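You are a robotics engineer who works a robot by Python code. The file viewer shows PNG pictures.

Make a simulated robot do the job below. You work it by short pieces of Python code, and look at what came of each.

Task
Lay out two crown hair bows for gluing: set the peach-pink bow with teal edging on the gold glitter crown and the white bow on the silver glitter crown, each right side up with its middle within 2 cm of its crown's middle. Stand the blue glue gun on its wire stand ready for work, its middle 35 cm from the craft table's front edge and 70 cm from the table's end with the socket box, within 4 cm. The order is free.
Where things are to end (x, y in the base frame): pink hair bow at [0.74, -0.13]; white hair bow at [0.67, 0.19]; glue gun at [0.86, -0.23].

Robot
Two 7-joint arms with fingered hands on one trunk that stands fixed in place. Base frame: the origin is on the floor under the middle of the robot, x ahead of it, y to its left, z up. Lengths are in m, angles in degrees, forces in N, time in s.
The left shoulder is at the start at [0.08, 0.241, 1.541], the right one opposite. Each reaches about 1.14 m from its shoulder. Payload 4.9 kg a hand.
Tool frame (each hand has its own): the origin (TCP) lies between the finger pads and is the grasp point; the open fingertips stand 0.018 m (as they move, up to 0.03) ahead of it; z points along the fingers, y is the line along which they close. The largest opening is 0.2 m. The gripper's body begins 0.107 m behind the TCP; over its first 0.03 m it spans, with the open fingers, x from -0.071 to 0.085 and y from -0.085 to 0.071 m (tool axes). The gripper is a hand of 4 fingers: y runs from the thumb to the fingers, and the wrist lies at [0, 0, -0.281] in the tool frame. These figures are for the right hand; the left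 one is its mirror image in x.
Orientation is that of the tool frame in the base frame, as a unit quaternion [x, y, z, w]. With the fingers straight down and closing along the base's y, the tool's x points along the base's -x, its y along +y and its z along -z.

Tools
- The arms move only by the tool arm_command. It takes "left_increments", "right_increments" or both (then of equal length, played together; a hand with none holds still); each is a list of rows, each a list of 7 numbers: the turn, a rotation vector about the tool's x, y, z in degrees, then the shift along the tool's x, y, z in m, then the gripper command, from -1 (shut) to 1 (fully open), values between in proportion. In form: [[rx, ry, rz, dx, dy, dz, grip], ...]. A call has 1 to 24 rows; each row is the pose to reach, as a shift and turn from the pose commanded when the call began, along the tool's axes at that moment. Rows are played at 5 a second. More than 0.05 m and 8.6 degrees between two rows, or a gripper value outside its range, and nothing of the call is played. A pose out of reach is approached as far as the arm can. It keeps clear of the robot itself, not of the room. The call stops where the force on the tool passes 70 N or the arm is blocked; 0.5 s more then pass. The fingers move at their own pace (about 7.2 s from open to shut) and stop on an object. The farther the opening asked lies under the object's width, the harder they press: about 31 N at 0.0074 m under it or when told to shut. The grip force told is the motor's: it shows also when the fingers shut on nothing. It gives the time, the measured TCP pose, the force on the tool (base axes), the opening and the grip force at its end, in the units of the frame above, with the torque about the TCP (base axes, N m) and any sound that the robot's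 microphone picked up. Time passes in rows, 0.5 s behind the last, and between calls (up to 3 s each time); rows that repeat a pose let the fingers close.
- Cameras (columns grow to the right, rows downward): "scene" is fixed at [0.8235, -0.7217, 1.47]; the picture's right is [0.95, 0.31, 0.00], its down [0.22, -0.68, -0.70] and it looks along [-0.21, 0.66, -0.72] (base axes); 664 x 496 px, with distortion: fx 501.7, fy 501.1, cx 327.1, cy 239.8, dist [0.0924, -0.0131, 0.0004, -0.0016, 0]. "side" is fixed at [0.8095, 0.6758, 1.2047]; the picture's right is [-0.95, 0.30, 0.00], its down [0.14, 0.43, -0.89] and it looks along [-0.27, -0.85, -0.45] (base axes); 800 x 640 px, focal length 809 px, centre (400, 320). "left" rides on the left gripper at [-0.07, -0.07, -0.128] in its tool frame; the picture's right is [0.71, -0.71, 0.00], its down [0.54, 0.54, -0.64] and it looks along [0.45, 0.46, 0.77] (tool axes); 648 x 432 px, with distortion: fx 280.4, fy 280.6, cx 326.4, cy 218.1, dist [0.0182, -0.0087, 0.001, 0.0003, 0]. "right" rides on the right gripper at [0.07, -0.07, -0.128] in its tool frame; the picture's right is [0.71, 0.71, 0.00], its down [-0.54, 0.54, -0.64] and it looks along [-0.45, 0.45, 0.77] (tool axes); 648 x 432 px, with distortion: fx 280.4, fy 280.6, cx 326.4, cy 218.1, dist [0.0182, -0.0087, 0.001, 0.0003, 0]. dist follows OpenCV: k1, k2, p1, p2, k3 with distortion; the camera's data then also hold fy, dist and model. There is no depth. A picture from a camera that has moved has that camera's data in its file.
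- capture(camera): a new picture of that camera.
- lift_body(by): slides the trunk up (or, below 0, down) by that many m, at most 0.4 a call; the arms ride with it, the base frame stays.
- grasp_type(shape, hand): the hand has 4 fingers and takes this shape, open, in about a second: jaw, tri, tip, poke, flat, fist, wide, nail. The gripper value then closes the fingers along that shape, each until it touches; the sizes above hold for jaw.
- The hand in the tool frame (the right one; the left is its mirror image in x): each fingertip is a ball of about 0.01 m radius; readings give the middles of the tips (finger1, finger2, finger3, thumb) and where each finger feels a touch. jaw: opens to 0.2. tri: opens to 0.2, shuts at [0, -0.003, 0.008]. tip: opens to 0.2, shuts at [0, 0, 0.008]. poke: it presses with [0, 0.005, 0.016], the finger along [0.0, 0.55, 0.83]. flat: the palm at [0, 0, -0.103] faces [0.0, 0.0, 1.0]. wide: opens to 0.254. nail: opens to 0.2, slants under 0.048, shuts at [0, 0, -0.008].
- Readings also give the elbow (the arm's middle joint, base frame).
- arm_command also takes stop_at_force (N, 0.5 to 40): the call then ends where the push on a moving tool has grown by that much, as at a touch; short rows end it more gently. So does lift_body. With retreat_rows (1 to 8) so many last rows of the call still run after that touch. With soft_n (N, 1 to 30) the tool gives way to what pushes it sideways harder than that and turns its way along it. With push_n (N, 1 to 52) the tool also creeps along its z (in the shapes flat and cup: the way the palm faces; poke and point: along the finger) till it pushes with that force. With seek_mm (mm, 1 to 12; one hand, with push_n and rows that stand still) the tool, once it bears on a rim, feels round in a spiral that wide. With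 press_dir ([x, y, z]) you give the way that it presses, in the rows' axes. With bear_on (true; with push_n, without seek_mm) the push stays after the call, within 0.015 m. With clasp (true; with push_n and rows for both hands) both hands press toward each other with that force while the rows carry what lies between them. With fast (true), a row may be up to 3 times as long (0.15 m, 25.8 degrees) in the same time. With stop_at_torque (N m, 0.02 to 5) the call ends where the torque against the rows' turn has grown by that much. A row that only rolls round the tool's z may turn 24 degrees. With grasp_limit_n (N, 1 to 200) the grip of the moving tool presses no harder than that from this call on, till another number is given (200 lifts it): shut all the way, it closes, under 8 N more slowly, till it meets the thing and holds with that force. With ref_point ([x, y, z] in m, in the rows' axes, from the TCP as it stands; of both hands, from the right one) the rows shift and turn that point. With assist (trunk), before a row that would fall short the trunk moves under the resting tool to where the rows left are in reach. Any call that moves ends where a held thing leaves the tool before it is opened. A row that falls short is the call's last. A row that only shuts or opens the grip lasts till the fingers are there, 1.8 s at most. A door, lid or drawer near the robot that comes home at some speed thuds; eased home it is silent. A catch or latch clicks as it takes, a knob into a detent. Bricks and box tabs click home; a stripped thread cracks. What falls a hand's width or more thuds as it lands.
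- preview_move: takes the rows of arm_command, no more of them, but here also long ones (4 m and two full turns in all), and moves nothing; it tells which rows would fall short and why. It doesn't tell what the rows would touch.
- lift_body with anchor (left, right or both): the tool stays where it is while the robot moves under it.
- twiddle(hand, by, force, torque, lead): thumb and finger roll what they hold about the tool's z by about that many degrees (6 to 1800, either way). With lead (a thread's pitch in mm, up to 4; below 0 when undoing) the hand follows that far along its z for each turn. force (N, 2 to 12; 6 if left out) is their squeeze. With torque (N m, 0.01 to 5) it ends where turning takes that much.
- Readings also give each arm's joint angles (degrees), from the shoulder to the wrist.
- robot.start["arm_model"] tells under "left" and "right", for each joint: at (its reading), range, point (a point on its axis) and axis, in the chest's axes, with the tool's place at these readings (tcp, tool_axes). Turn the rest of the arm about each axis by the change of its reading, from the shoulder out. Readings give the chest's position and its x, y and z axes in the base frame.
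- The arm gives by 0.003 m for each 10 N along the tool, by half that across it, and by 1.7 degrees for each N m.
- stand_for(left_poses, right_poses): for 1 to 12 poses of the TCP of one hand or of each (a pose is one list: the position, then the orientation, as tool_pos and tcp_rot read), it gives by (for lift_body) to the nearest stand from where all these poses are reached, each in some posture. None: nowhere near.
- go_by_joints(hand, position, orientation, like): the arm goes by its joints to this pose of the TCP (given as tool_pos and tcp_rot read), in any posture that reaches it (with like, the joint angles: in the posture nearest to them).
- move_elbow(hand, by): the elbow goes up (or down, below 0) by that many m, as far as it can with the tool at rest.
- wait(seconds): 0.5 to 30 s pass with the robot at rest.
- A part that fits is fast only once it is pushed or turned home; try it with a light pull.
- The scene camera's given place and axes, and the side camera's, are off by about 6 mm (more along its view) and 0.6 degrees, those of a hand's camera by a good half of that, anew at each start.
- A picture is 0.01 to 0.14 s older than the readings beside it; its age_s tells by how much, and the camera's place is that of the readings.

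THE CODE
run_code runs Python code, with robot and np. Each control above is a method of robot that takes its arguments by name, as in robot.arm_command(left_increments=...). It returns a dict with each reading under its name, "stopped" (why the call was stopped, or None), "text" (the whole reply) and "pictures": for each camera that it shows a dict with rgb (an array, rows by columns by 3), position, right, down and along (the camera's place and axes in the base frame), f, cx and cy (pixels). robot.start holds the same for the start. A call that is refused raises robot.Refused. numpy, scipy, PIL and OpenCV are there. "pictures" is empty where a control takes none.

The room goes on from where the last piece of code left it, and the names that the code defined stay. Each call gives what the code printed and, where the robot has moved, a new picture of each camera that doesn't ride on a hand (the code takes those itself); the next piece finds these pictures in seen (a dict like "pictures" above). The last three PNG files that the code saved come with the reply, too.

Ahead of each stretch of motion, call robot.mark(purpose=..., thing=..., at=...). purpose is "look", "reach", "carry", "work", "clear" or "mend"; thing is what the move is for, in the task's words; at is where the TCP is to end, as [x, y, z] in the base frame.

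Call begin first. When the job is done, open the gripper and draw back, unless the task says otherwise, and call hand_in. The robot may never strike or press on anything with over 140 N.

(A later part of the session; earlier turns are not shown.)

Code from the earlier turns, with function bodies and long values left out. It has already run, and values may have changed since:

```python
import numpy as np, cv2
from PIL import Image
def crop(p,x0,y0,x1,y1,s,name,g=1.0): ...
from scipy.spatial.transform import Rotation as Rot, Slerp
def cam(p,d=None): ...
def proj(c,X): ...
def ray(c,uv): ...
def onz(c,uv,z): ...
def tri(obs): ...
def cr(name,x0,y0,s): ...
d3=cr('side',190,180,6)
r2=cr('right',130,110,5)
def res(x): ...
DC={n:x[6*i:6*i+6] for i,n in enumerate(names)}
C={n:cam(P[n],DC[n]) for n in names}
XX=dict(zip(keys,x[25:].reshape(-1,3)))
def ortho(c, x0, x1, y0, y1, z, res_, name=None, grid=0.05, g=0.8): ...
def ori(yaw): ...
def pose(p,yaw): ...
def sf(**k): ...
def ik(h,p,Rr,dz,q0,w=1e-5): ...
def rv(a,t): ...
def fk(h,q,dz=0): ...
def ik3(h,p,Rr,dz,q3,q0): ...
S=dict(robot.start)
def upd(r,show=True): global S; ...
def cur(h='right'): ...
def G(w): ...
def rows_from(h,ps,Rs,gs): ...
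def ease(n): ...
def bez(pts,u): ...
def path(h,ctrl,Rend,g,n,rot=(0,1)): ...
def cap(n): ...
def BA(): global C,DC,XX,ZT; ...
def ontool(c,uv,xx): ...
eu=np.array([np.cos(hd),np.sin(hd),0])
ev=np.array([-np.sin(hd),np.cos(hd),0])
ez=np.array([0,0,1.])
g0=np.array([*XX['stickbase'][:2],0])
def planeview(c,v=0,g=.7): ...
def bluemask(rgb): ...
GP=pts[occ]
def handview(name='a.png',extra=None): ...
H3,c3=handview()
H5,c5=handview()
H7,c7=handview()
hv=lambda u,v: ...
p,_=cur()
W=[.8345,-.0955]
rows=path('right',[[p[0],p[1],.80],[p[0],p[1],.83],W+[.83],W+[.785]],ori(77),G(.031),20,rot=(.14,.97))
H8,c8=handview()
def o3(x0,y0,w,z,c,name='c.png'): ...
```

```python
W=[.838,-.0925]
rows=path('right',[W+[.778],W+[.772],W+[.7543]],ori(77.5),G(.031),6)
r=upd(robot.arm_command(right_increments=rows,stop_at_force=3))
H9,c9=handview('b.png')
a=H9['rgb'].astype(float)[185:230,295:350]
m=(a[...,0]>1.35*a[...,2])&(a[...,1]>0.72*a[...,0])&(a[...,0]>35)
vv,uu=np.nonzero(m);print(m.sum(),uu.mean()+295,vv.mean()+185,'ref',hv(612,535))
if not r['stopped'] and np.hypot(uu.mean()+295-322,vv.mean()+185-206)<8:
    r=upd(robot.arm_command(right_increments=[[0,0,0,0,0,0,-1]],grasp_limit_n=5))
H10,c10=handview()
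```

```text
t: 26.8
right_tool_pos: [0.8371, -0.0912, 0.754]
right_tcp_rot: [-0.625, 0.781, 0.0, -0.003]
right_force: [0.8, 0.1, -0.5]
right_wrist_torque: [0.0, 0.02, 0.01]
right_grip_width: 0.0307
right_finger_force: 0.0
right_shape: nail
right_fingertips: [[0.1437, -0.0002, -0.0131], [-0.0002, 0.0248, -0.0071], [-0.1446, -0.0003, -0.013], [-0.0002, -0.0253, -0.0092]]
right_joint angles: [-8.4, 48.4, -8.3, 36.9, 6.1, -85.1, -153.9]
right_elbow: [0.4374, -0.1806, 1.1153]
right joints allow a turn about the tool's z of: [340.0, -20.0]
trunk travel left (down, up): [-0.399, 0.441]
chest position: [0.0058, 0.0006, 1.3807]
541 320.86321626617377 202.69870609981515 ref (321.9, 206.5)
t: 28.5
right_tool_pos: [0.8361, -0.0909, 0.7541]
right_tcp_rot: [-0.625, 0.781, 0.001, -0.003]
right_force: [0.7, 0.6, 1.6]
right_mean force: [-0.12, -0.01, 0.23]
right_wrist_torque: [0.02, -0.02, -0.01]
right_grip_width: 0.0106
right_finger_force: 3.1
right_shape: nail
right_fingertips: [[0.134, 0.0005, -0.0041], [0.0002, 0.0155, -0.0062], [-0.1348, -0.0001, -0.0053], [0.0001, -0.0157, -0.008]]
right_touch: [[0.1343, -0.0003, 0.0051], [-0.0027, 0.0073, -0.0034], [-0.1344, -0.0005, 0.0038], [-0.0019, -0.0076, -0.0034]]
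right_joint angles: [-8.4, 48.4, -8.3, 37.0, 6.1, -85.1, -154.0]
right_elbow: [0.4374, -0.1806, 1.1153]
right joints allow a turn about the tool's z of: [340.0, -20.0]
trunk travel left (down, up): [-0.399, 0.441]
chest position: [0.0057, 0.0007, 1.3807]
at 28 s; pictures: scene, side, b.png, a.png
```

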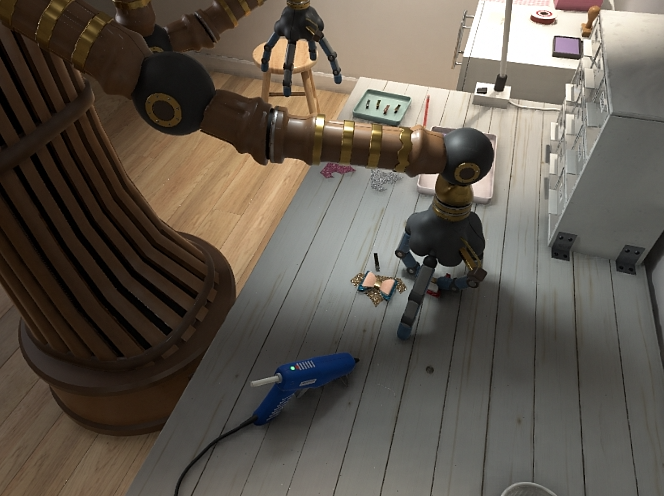

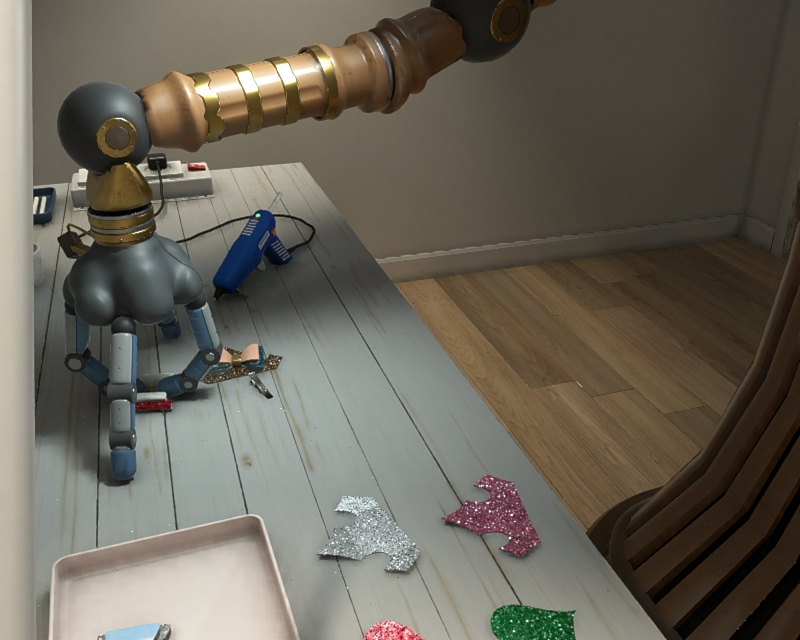

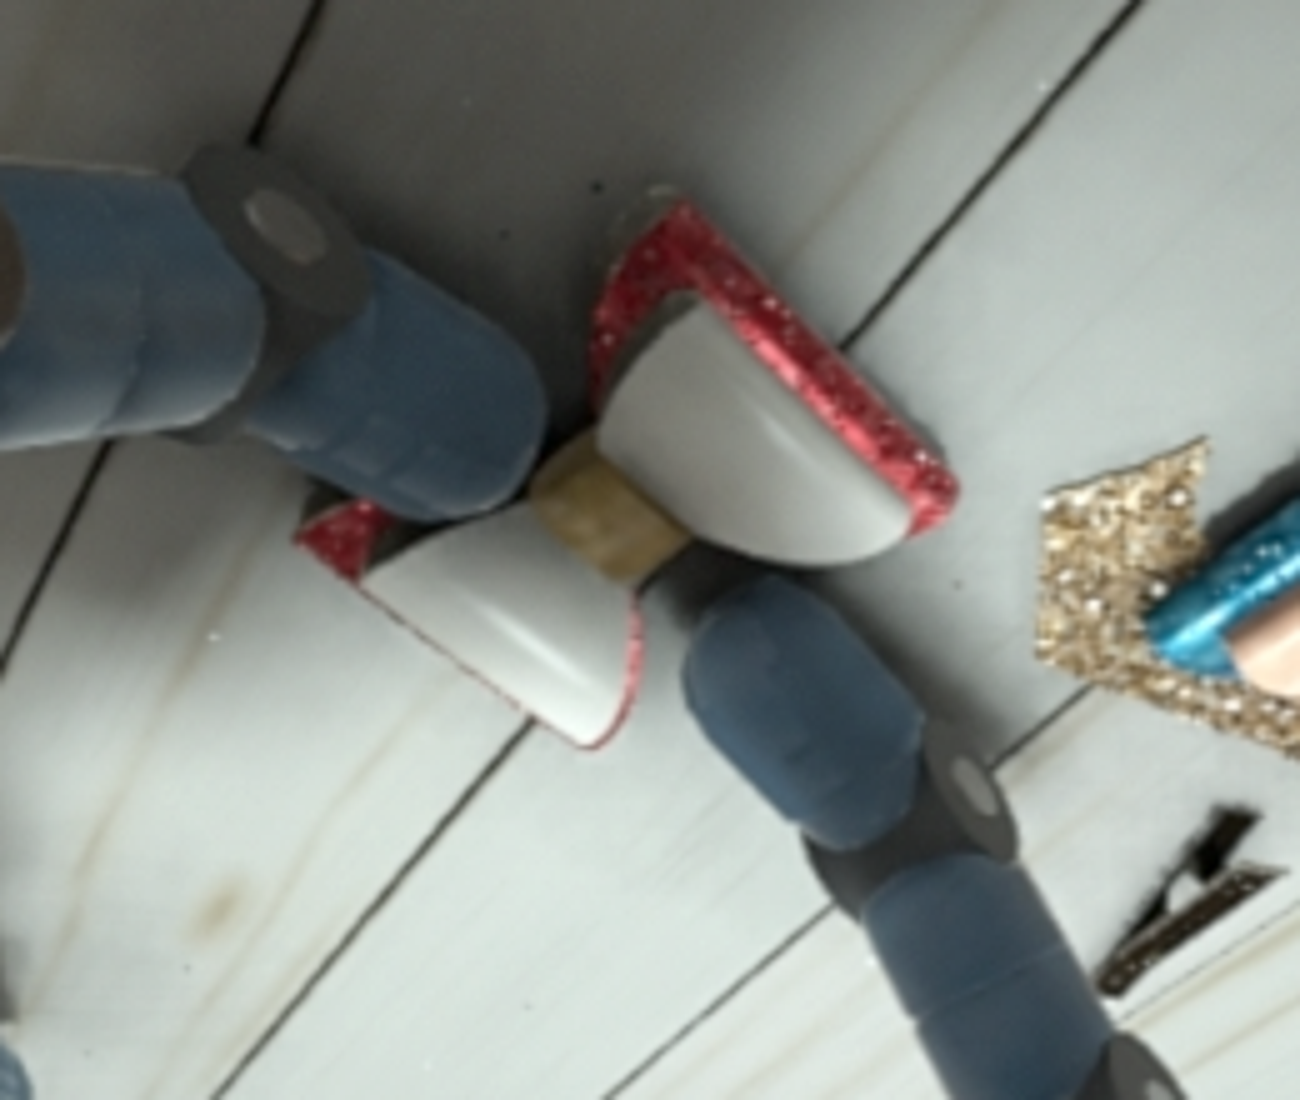

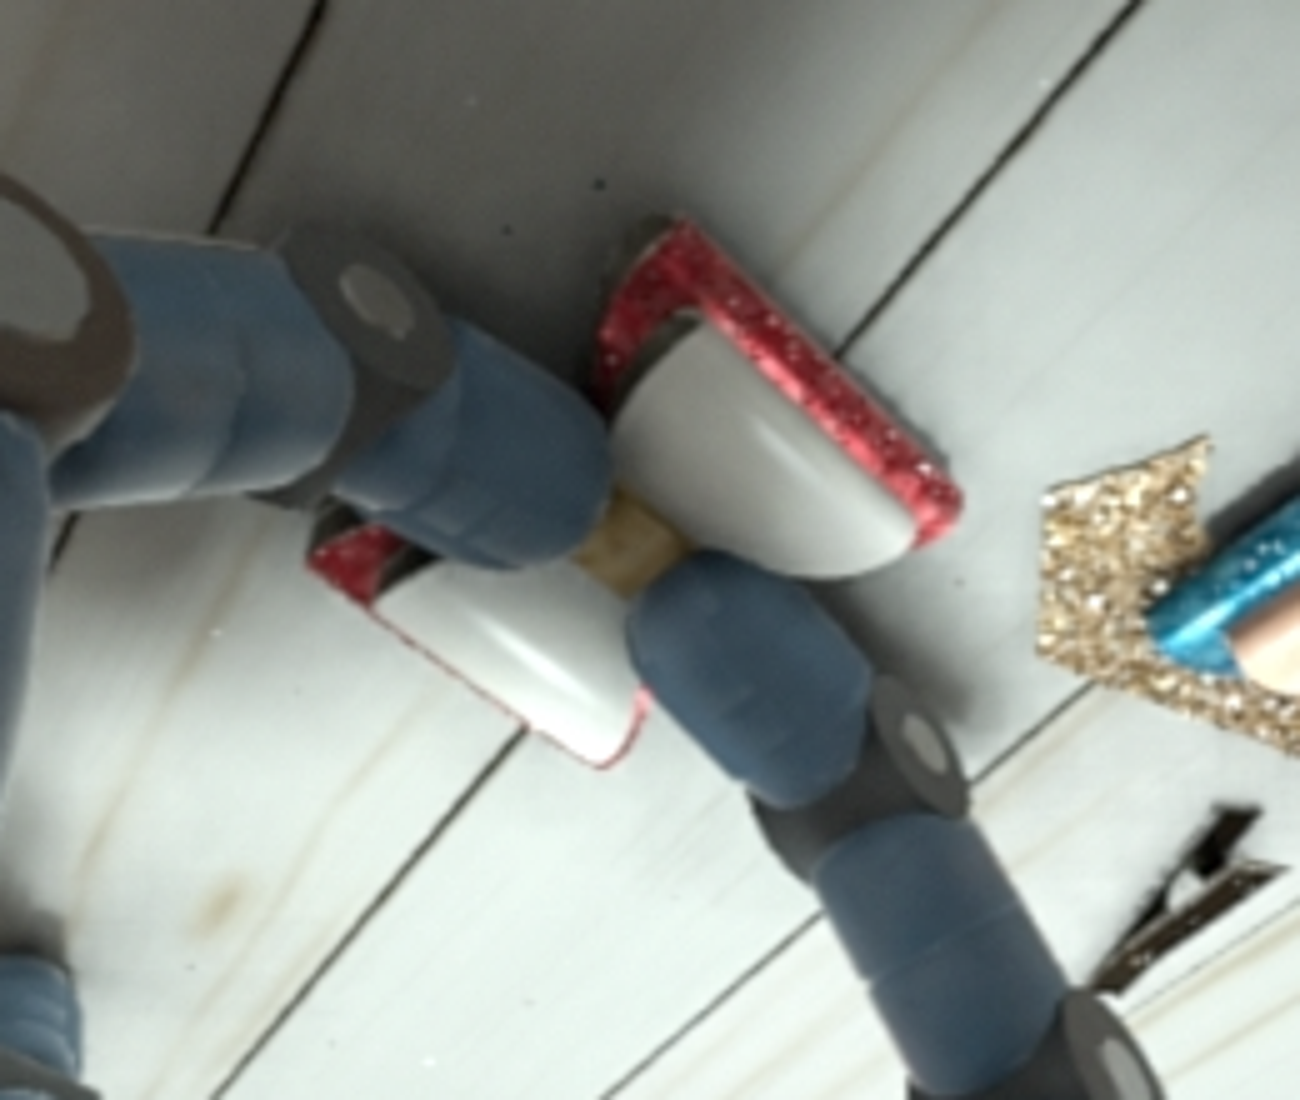

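```python
robot.mark(purpose='carry',thing='white bow',at=[0.675,0.185,0.756])
p,_=cur();Q=[.675,.185]
U=[p[0],p[1]]
rows=path('right',[U+[.80],U+[.83],U+[.85],Q+[.85],Q+[.83],Q+[.788]],ori(106),-1,22,rot=(.1,.9))
pv=robot.preview_move(right_increments=rows)['text'];print(pv)
if pv.startswith('every row'):
    r=upd(robot.arm_command(right_increments=rows))
H11,c11=handview()
o3(.56,.11,.25,.7515,c11)
```

```text
every row is in reach
right fingertips at the last pose, as now bent (base frame): [[0.712, 0.055, 0.792], [0.66, 0.179, 0.795], [0.637, 0.313, 0.794], [0.689, 0.187, 0.796]]
t: 33.4
right_tool_pos: [0.6746, 0.1851, 0.7881]
right_tcp_rot: [0.798, -0.602, -0.003, -0.003]
right_force: [-0.1, 0.1, 0.0]
right_wrist_torque: [0.0, 0.01, -0.01]
right_grip_width: 0.0107
right_finger_force: 3.2
right_shape: nail
right_fingertips: [[0.131, 0.0001, -0.0012], [-0.0005, 0.0154, -0.0071], [-0.1295, -0.0002, -0.0005], [0.0001, -0.0157, -0.008]]
right_touch: [-, [-0.0006, 0.009, -0.0016], -, [-0.0021, -0.0078, -0.0009]]
right_joint angles: [-27.1, 39.4, -16.3, 59.0, 10.7, -96.7, -154.8]
right_elbow: [0.3549, -0.0843, 1.0605]
right joints allow a turn about the tool's z of: [350.0, -20.0]
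trunk travel left (down, up): [-0.399, 0.441]
chest position: [0.0045, 0.0031, 1.381]
at 33 s; pictures: scene, side, a.png, c.png
```

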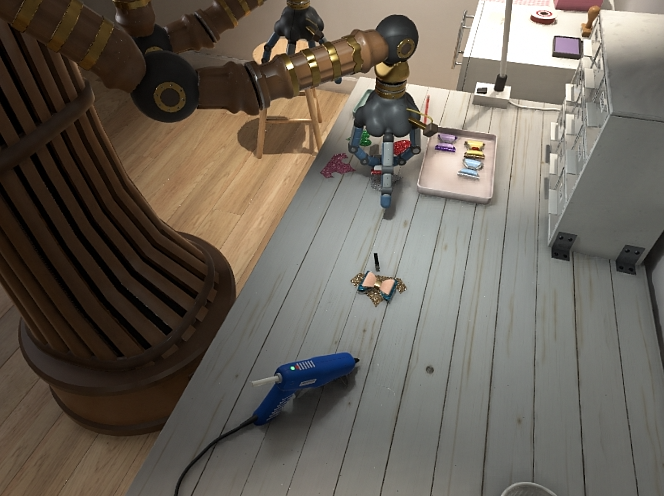

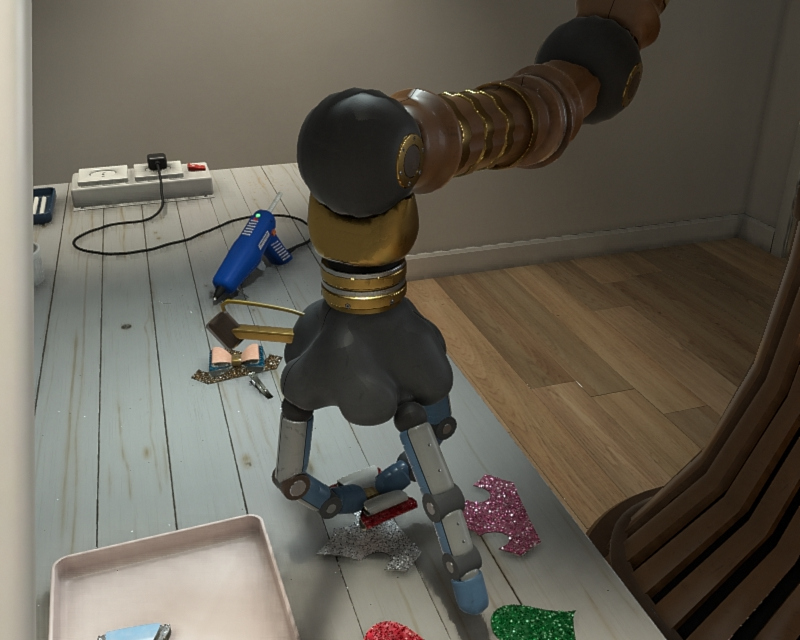

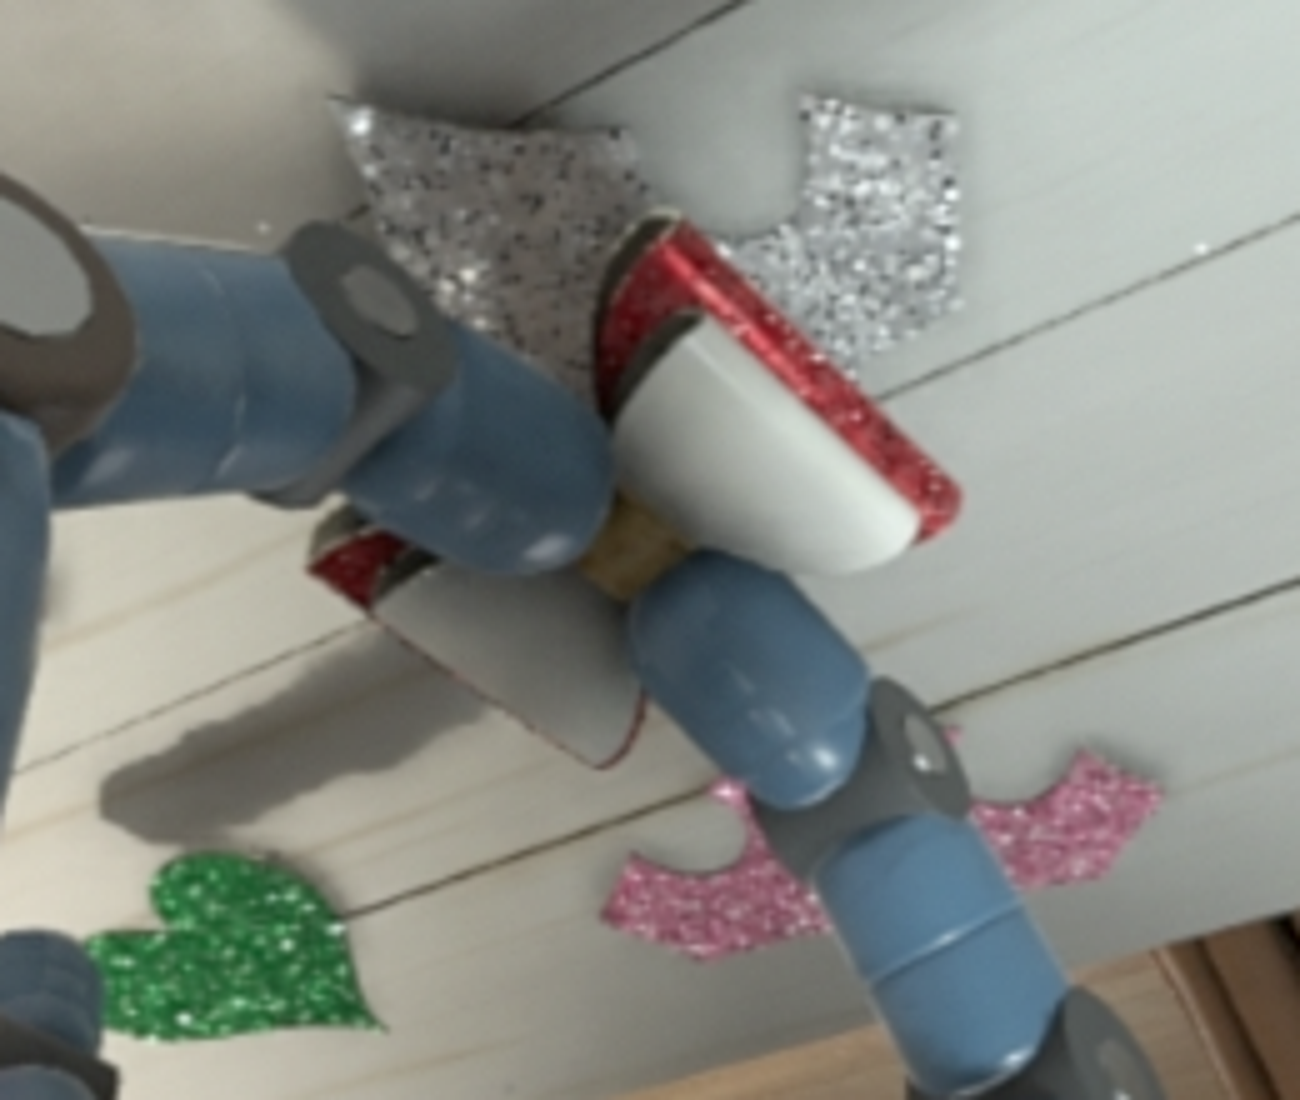

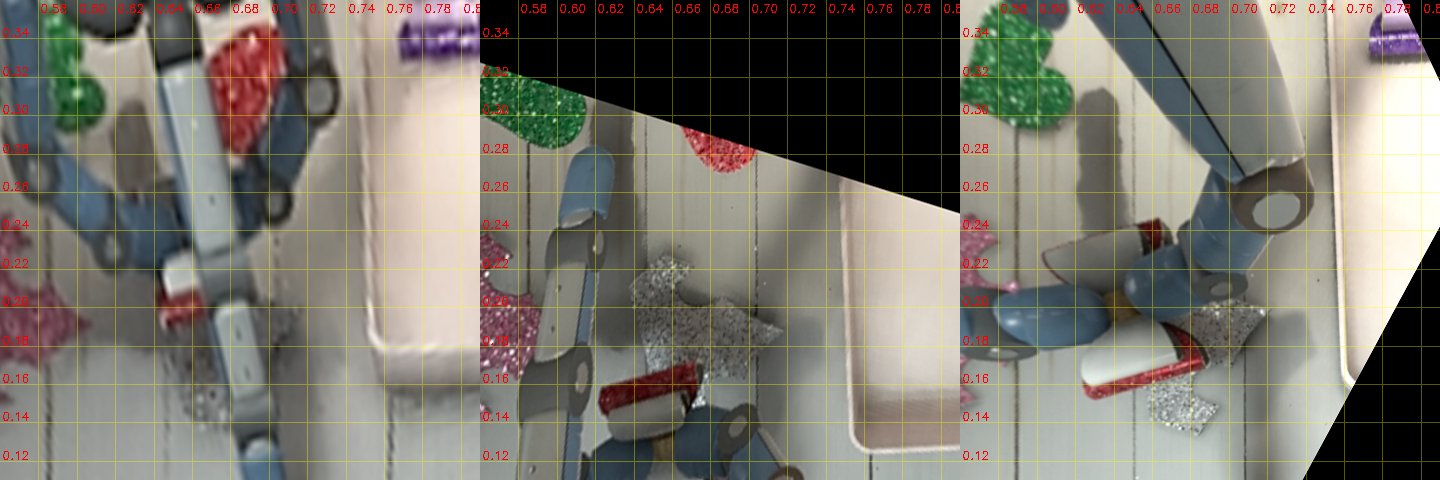

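```python
rows=path('right',[[.675,.185,.7565]],ori(106),-1,6)
r=upd(robot.arm_command(right_increments=rows,stop_at_force=3))
H12,c12=handview('b.png')
if S['right_tool_pos'][2]<0.759:
    robot.mark(purpose='clear',thing='white bow',at=[0.675,0.185,0.7565])
    r=upd(robot.arm_command(right_increments=[[0,0,0,0,0,0,G(0.028)]]))
H13,c13=handview()
```

```text
t: 35.1
right_tool_pos: [0.6748, 0.1829, 0.7561]
right_tcp_rot: [0.801, -0.599, 0.001, 0.0]
right_force: [0.2, 0.1, 0.8]
right_wrist_torque: [-0.06, 0.0, 0.02]
right_grip_width: 0.0107
right_finger_force: 3.1
right_shape: nail
right_fingertips: [[0.1309, 0.0002, -0.0023], [-0.0005, 0.0154, -0.0071], [-0.1311, -0.0001, -0.0012], [0.0001, -0.0157, -0.008]]
right_touch: [[0.1304, -0.0001, 0.0077], [-0.0013, 0.0089, -0.0003], [-0.1312, 0.0005, 0.0071], [-0.0021, -0.0072, -0.0015]]
right_joint angles: [-27.5, 39.4, -16.8, 54.6, 10.5, -92.5, -155.3]
right_elbow: [0.3561, -0.0884, 1.0633]
right joints allow a turn about the tool's z of: [350.0, -20.0]
trunk travel left (down, up): [-0.399, 0.441]
chest position: [0.0043, 0.0032, 1.381]
t: 36.6
right_tool_pos: [0.6738, 0.1829, 0.7565]
right_tcp_rot: [0.801, -0.599, 0.004, 0.001]
right_force: [-0.6, 0.7, 0.0]
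right_mean force: [0.17, 0.07, 1.24]
right_wrist_torque: [-0.03, 0.01, 0.0]
right_grip_width: 0.0279
right_finger_force: 0.1
right_shape: nail
right_fingertips: [[0.145, -0.0006, -0.013], [-0.001, 0.0239, -0.0068], [-0.1449, 0.0006, -0.0125], [-0.0006, -0.0243, -0.008]]
right_joint angles: [-27.5, 39.5, -17.0, 54.4, 10.2, -92.6, -155.1]
right_elbow: [0.3561, -0.0884, 1.0633]
right joints allow a turn about the tool's z of: [350.0, -20.0]
trunk travel left (down, up): [-0.399, 0.441]
chest position: [0.0044, 0.0031, 1.381]
at 37 s; pictures: scene, side, b.png, a.png
```

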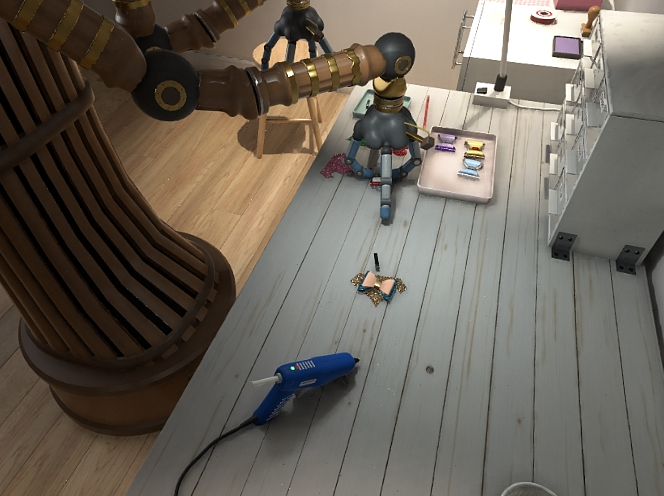

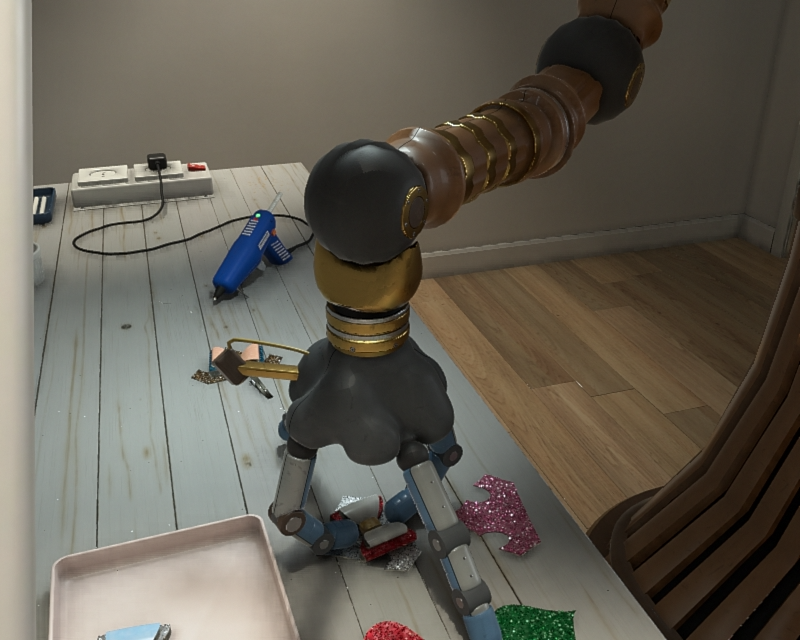

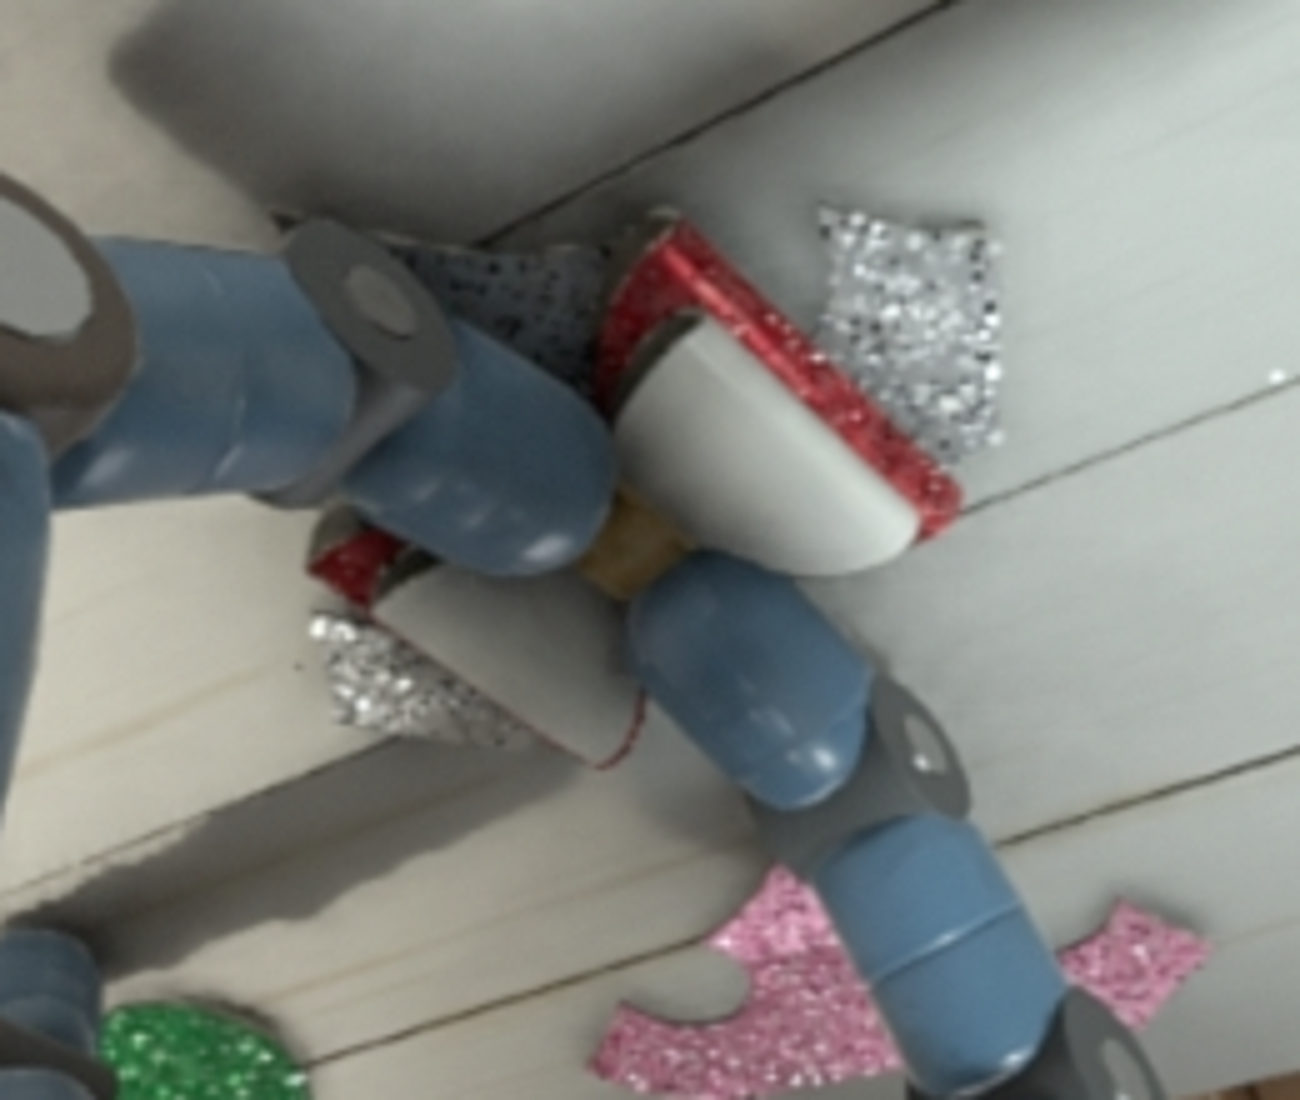

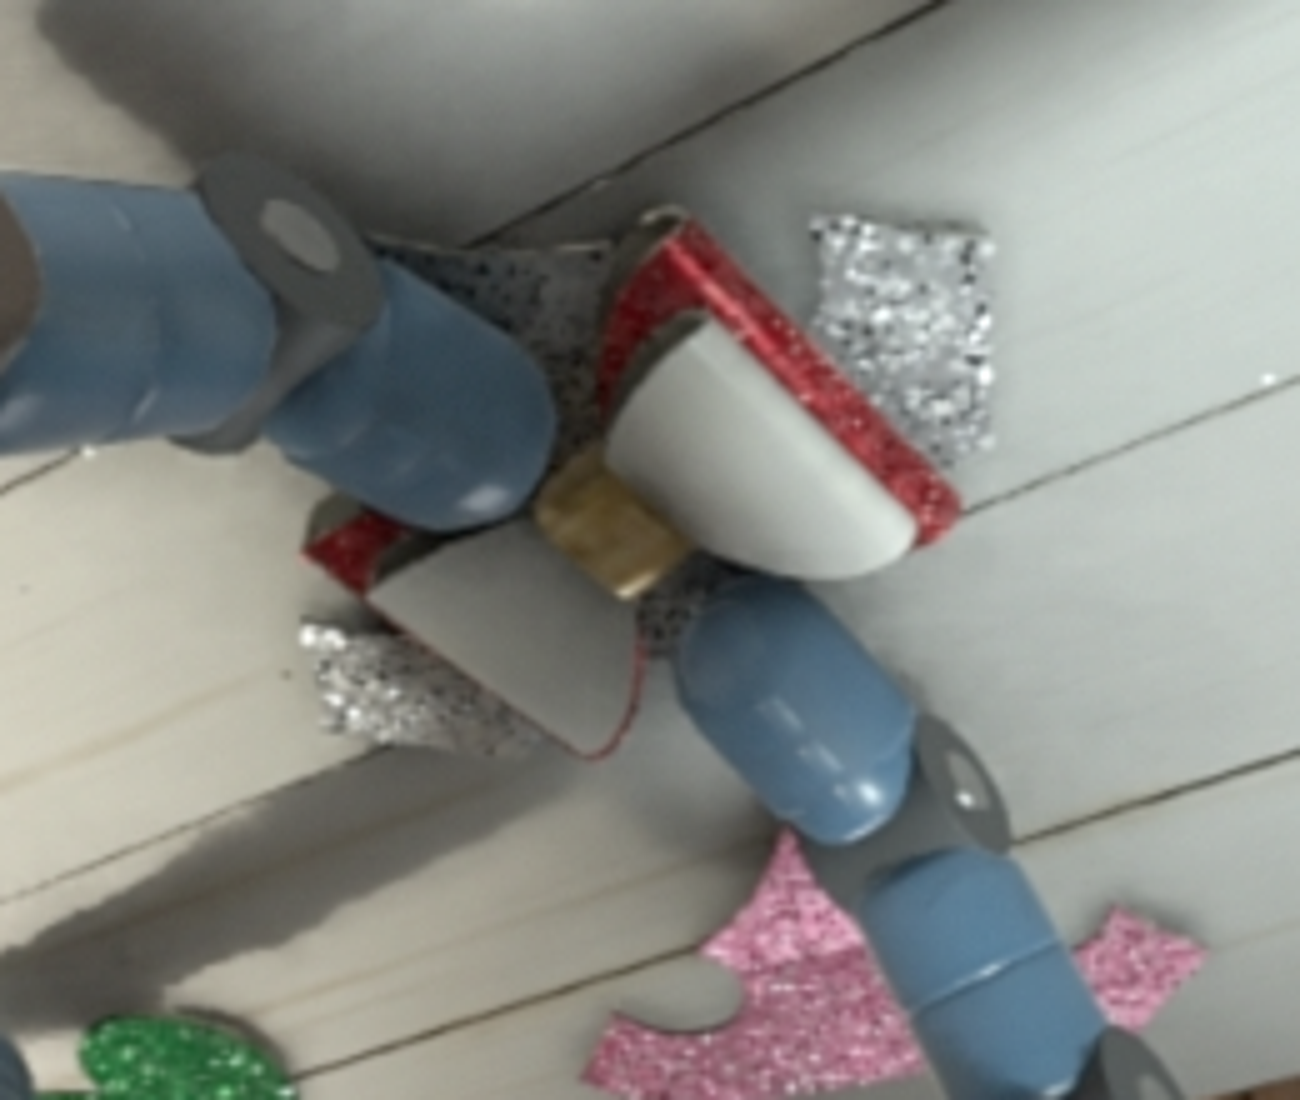

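```python
lab=tri([(C['side'],d3(443,362)[1]),(C['right'],r2(373,508)[1])]);print('label',np.array([eu,ev,ez])@(lab-g0))
Gc=g0+0.066*eu+[.002,0,0];print(Gc)
p,Rc=cur();U=[p[0],p[1]]
gs=[G(.028)]*4+[1]*20
rows=path('right',[U+[.81],U+[.85],U+[.88],[.70,.05,.89],[.75,-.24,.87],[Gc[0],Gc[1],.856]],ori(4.3),gs,24,rot=(.06,.95))
print(np.abs(np.diff(np.array(rows)[:,2])).max(),np.linalg.norm(np.diff(np.array(rows)[:,3:6],axis=0),axis=1).max())
print(robot.preview_move(right_increments=rows)['text'])
OB=np.vstack([GP[::5],np.linspace(XX['stickbase'],XX['stick'],10)])
for rw in rows:
    pp=p+Rc.apply(rw[3:6]);RR=Rc*Rot.from_rotvec(rw[:3],degrees=True)
    tips=pp+RR.apply([[.145,0,-.012],[-.145,0,-.012],[0,.11,.012],[0,-.11,.012],[0,-.08,.012]])
    print(pp,round(min(np.linalg.norm(OB-t,axis=1).min() for t in tips)-.01,3))
```

```text
label [0.0372 0.0152 0.812 ]
[ 0.701  -0.3489  0.    ]
6.561282693405545 0.03513730777034555
every row is in reach
right fingertips at the last pose, as now bent (base frame): [[0.557, -0.36, 0.868], [0.699, -0.325, 0.862], [0.846, -0.339, 0.868], [0.703, -0.373, 0.863]]
[0.6738 0.1829 0.7652] 0.334
[0.6738 0.1829 0.7784] 0.334
[0.6739 0.1823 0.7955] 0.335
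[0.6745 0.1794 0.816 ] 0.333
[0.6765 0.1687 0.837 ] 0.325
[0.6802 0.1474 0.8525] 0.308
[0.6848 0.1203 0.8619] 0.286
[0.6897 0.0901 0.8678] 0.264
[0.6946 0.0579 0.8714] 0.242
[0.6993 0.0244 0.8736] 0.221
[ 0.7038 -0.01    0.8746] 0.202
[ 0.7079 -0.0449  0.8748] 0.186
[ 0.7115 -0.0799  0.8744] 0.171
[ 0.7146 -0.1145  0.8734] 0.134
[ 0.7169 -0.1483  0.872 ] 0.102
[ 0.7185 -0.181   0.8703] 0.077
[ 0.7191 -0.212   0.8684] 0.061
[ 0.7188 -0.2411  0.8663] 0.046
[ 0.7175 -0.2677  0.8642] 0.037
[ 0.7152 -0.2914  0.8621] 0.033
[ 0.712  -0.3118  0.8602] 0.032
[ 0.7081 -0.3284  0.8584] 0.03
[ 0.7042 -0.3409  0.857 ] 0.031
[ 0.701  -0.3489  0.856 ] 0.033
at 37 s; pictures: scene, side
```

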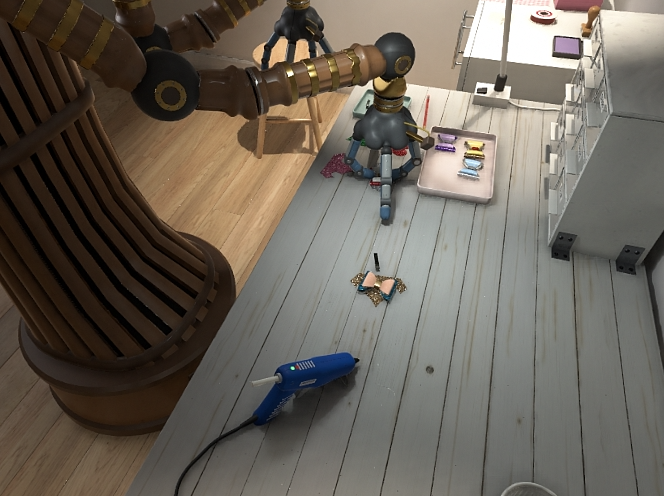

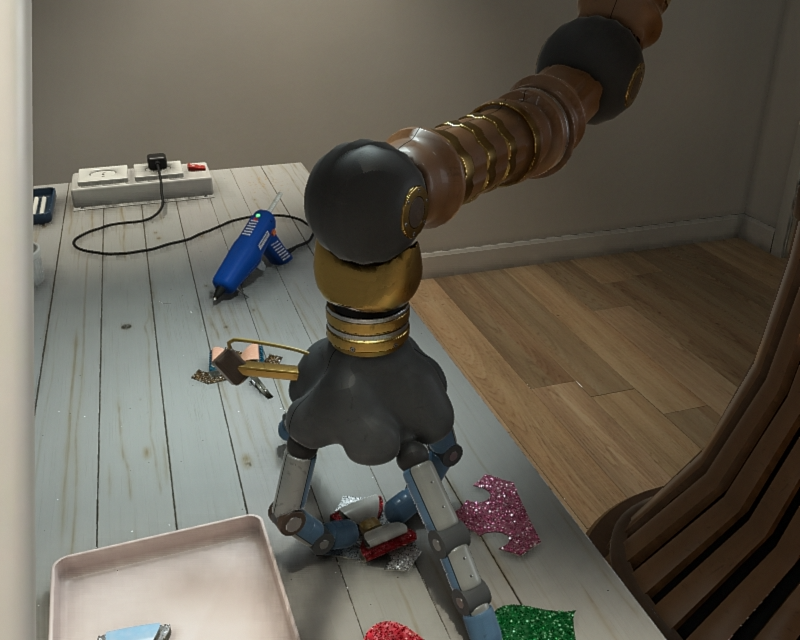

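```python
robot.mark(purpose='reach',thing='blue glue gun',at=[0.701,-0.349,0.805])
r=upd(robot.arm_command(right_increments=rows,grasp_limit_n=18))
if not r['stopped']: upd(robot.grasp_type(shape='jaw',hand='right'))
H14=cap('right');c14=cam(H14,DC['right']);crop(H14,150,0,500,300,4,'a.png',0.65)
sd=cap('side');crop(sd,300,460,460,600,6,'b.png',.8)
```

```text
t: 42.2
right_tool_pos: [0.7015, -0.3497, 0.8535]
right_tcp_rot: [-0.036, 0.999, 0.001, -0.001]
right_force: [0.4, -0.1, 0.2]
right_wrist_torque: [-0.01, 0.03, 0.0]
right_grip_width: 0.199
right_finger_force: 0.2
right_shape: nail
right_fingertips: [[0.146, -0.0002, -0.0129], [-0.0006, 0.1099, 0.0076], [-0.146, -0.0002, -0.0138], [0.0, -0.1099, 0.0082]]
right_joint angles: [21.4, 27.2, -15.9, 88.6, 8.0, -114.6, -98.0]
right_elbow: [0.3057, -0.317, 1.0021]
right joints allow a turn about the tool's z of: [320.0, -110.0]
trunk travel left (down, up): [-0.399, 0.441]
chest position: [0.0057, 0.0001, 1.3808]
t: 43.1
right_tool_pos: [0.7016, -0.3495, 0.8535]
right_tcp_rot: [-0.036, 0.999, 0.0, -0.001]
right_force: [0.2, -0.4, -0.6]
right_wrist_torque: [-0.03, 0.0, 0.0]
right_grip_width: 0.2001
right_finger_force: 0.1
right_shape: jaw
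right_fingertips: [[0.1116, 0.0001, 0.008], [-0.0006, 0.1099, 0.0076], [-0.1106, 0.0, 0.0079], [0.0, -0.1099, 0.0082]]
right_joint angles: [21.4, 27.2, -15.9, 88.6, 8.0, -114.6, -98.0]
right_elbow: [0.3063, -0.318, 0.9998]
trunk travel left (down, up): [-0.399, 0.441]
chest position: [0.0058, 0.0002, 1.3808]
at 43 s; pictures: scene, side, a.png, b.png
```

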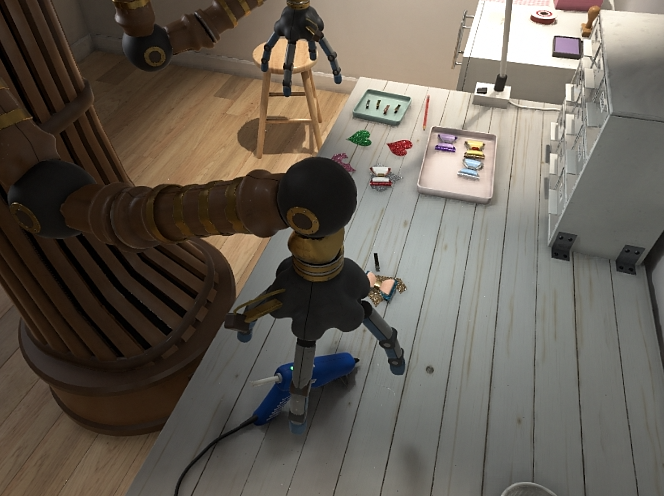

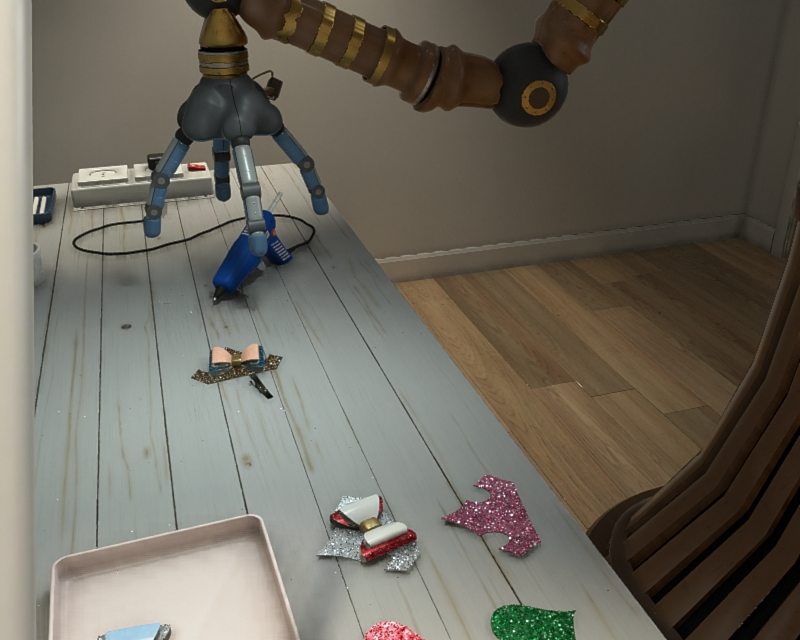

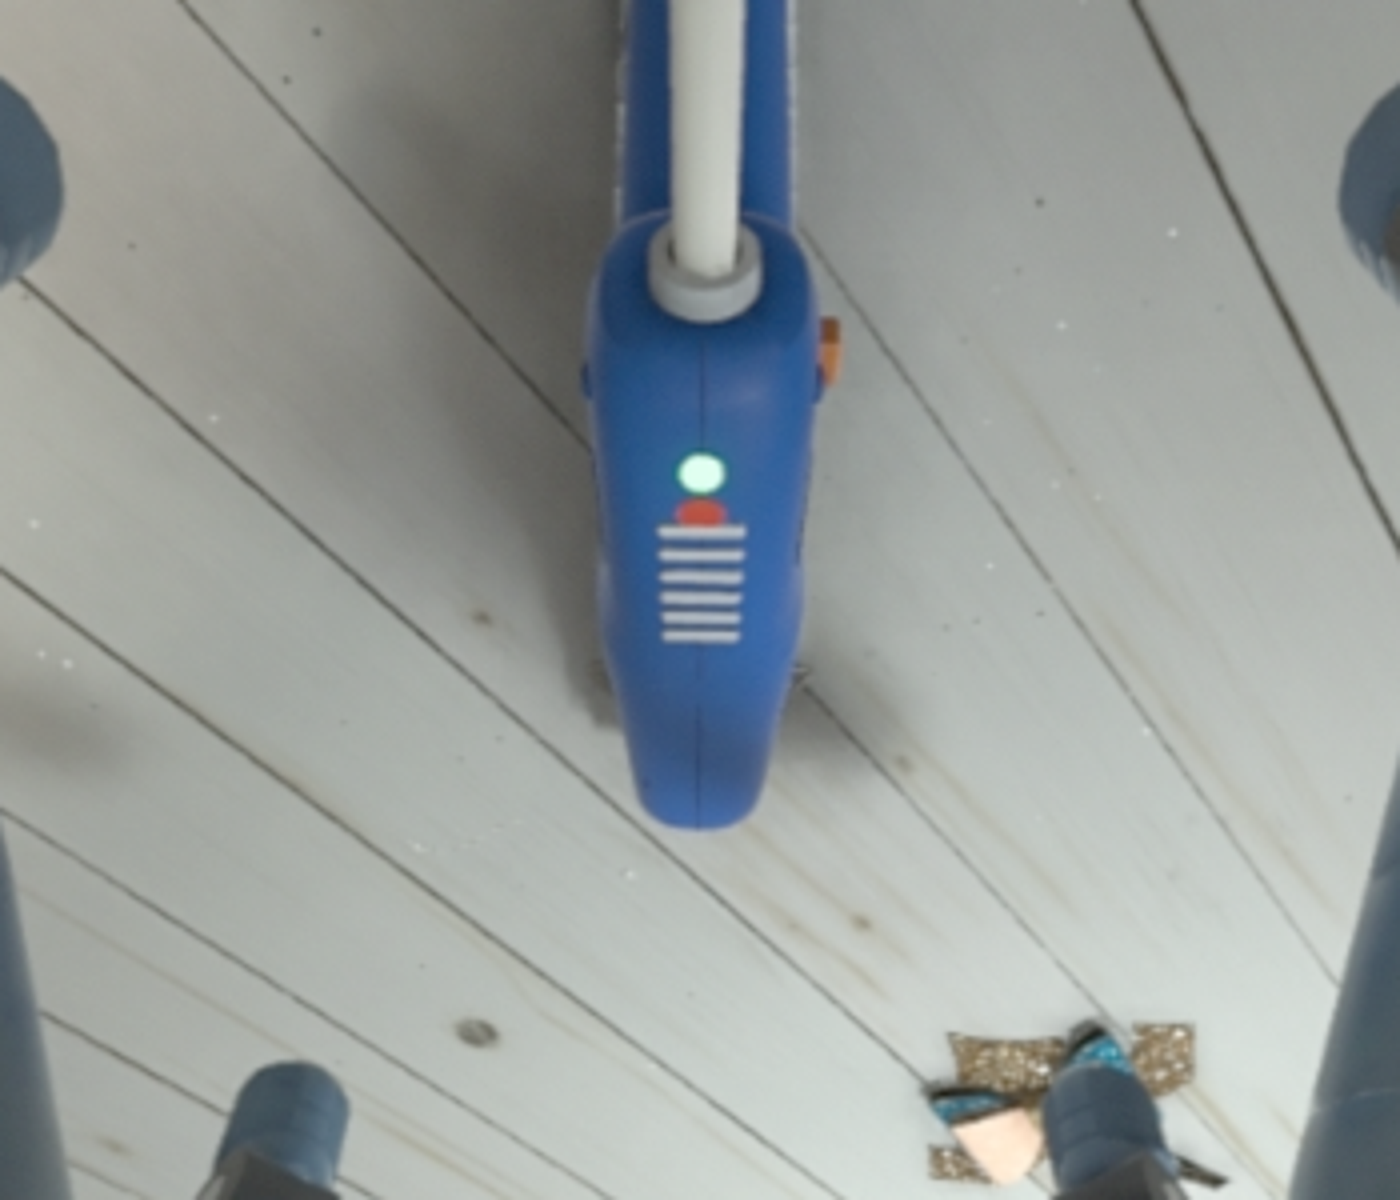

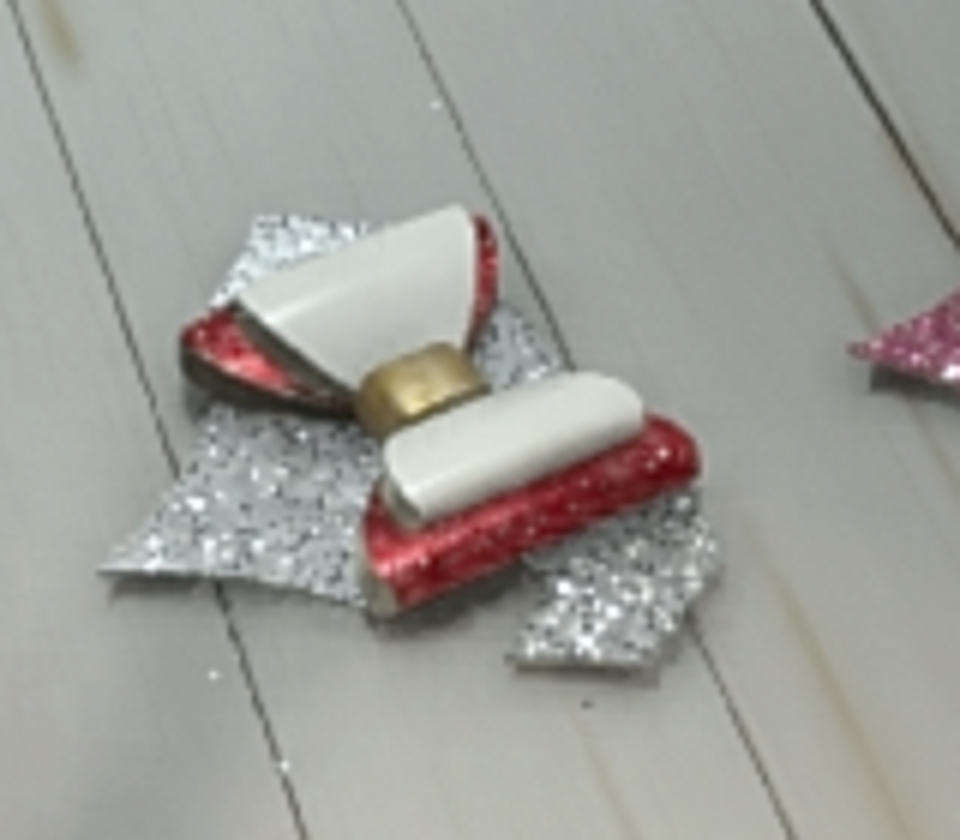

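```python
h14=lambda u,v:(150+u/4-.5,v/4-.5)
M=np.array([eu,ev,ez])
print('led',M@(onz(c14,h14(702,472),.839)-g0),'orange',M@(onz(c14,h14(829,355),.814)-g0),'tcp',M@(cur()[0]-g0))
def pv_(c,v):
    im=planeview(c,v,.55)
    for u in [.041,.093]: cv2.circle(im,(int((u+.08)/.0004),int((.87-.80)/.0004)),6,(255,0,0),2)
    return im
Image.fromarray(np.vstack([np.hstack([pv_(C['scene'],-.016),pv_(C['side'],.016)]),np.hstack([pv_(C['right'],.016),pv_(C['h2'],.016)]),np.hstack([pv_(c3,.016),pv_(c5,.016)])])).save('a.png')
crop(H3,0,0,648,432,2,'b.png',.6)
```

```text
led [ 0.0224 -0.0008  0.839 ] orange [0.0144 0.0174 0.814 ] tcp [ 0.0673 -0.0024  0.8535]
at 43 s; pictures: a.png, b.png
```

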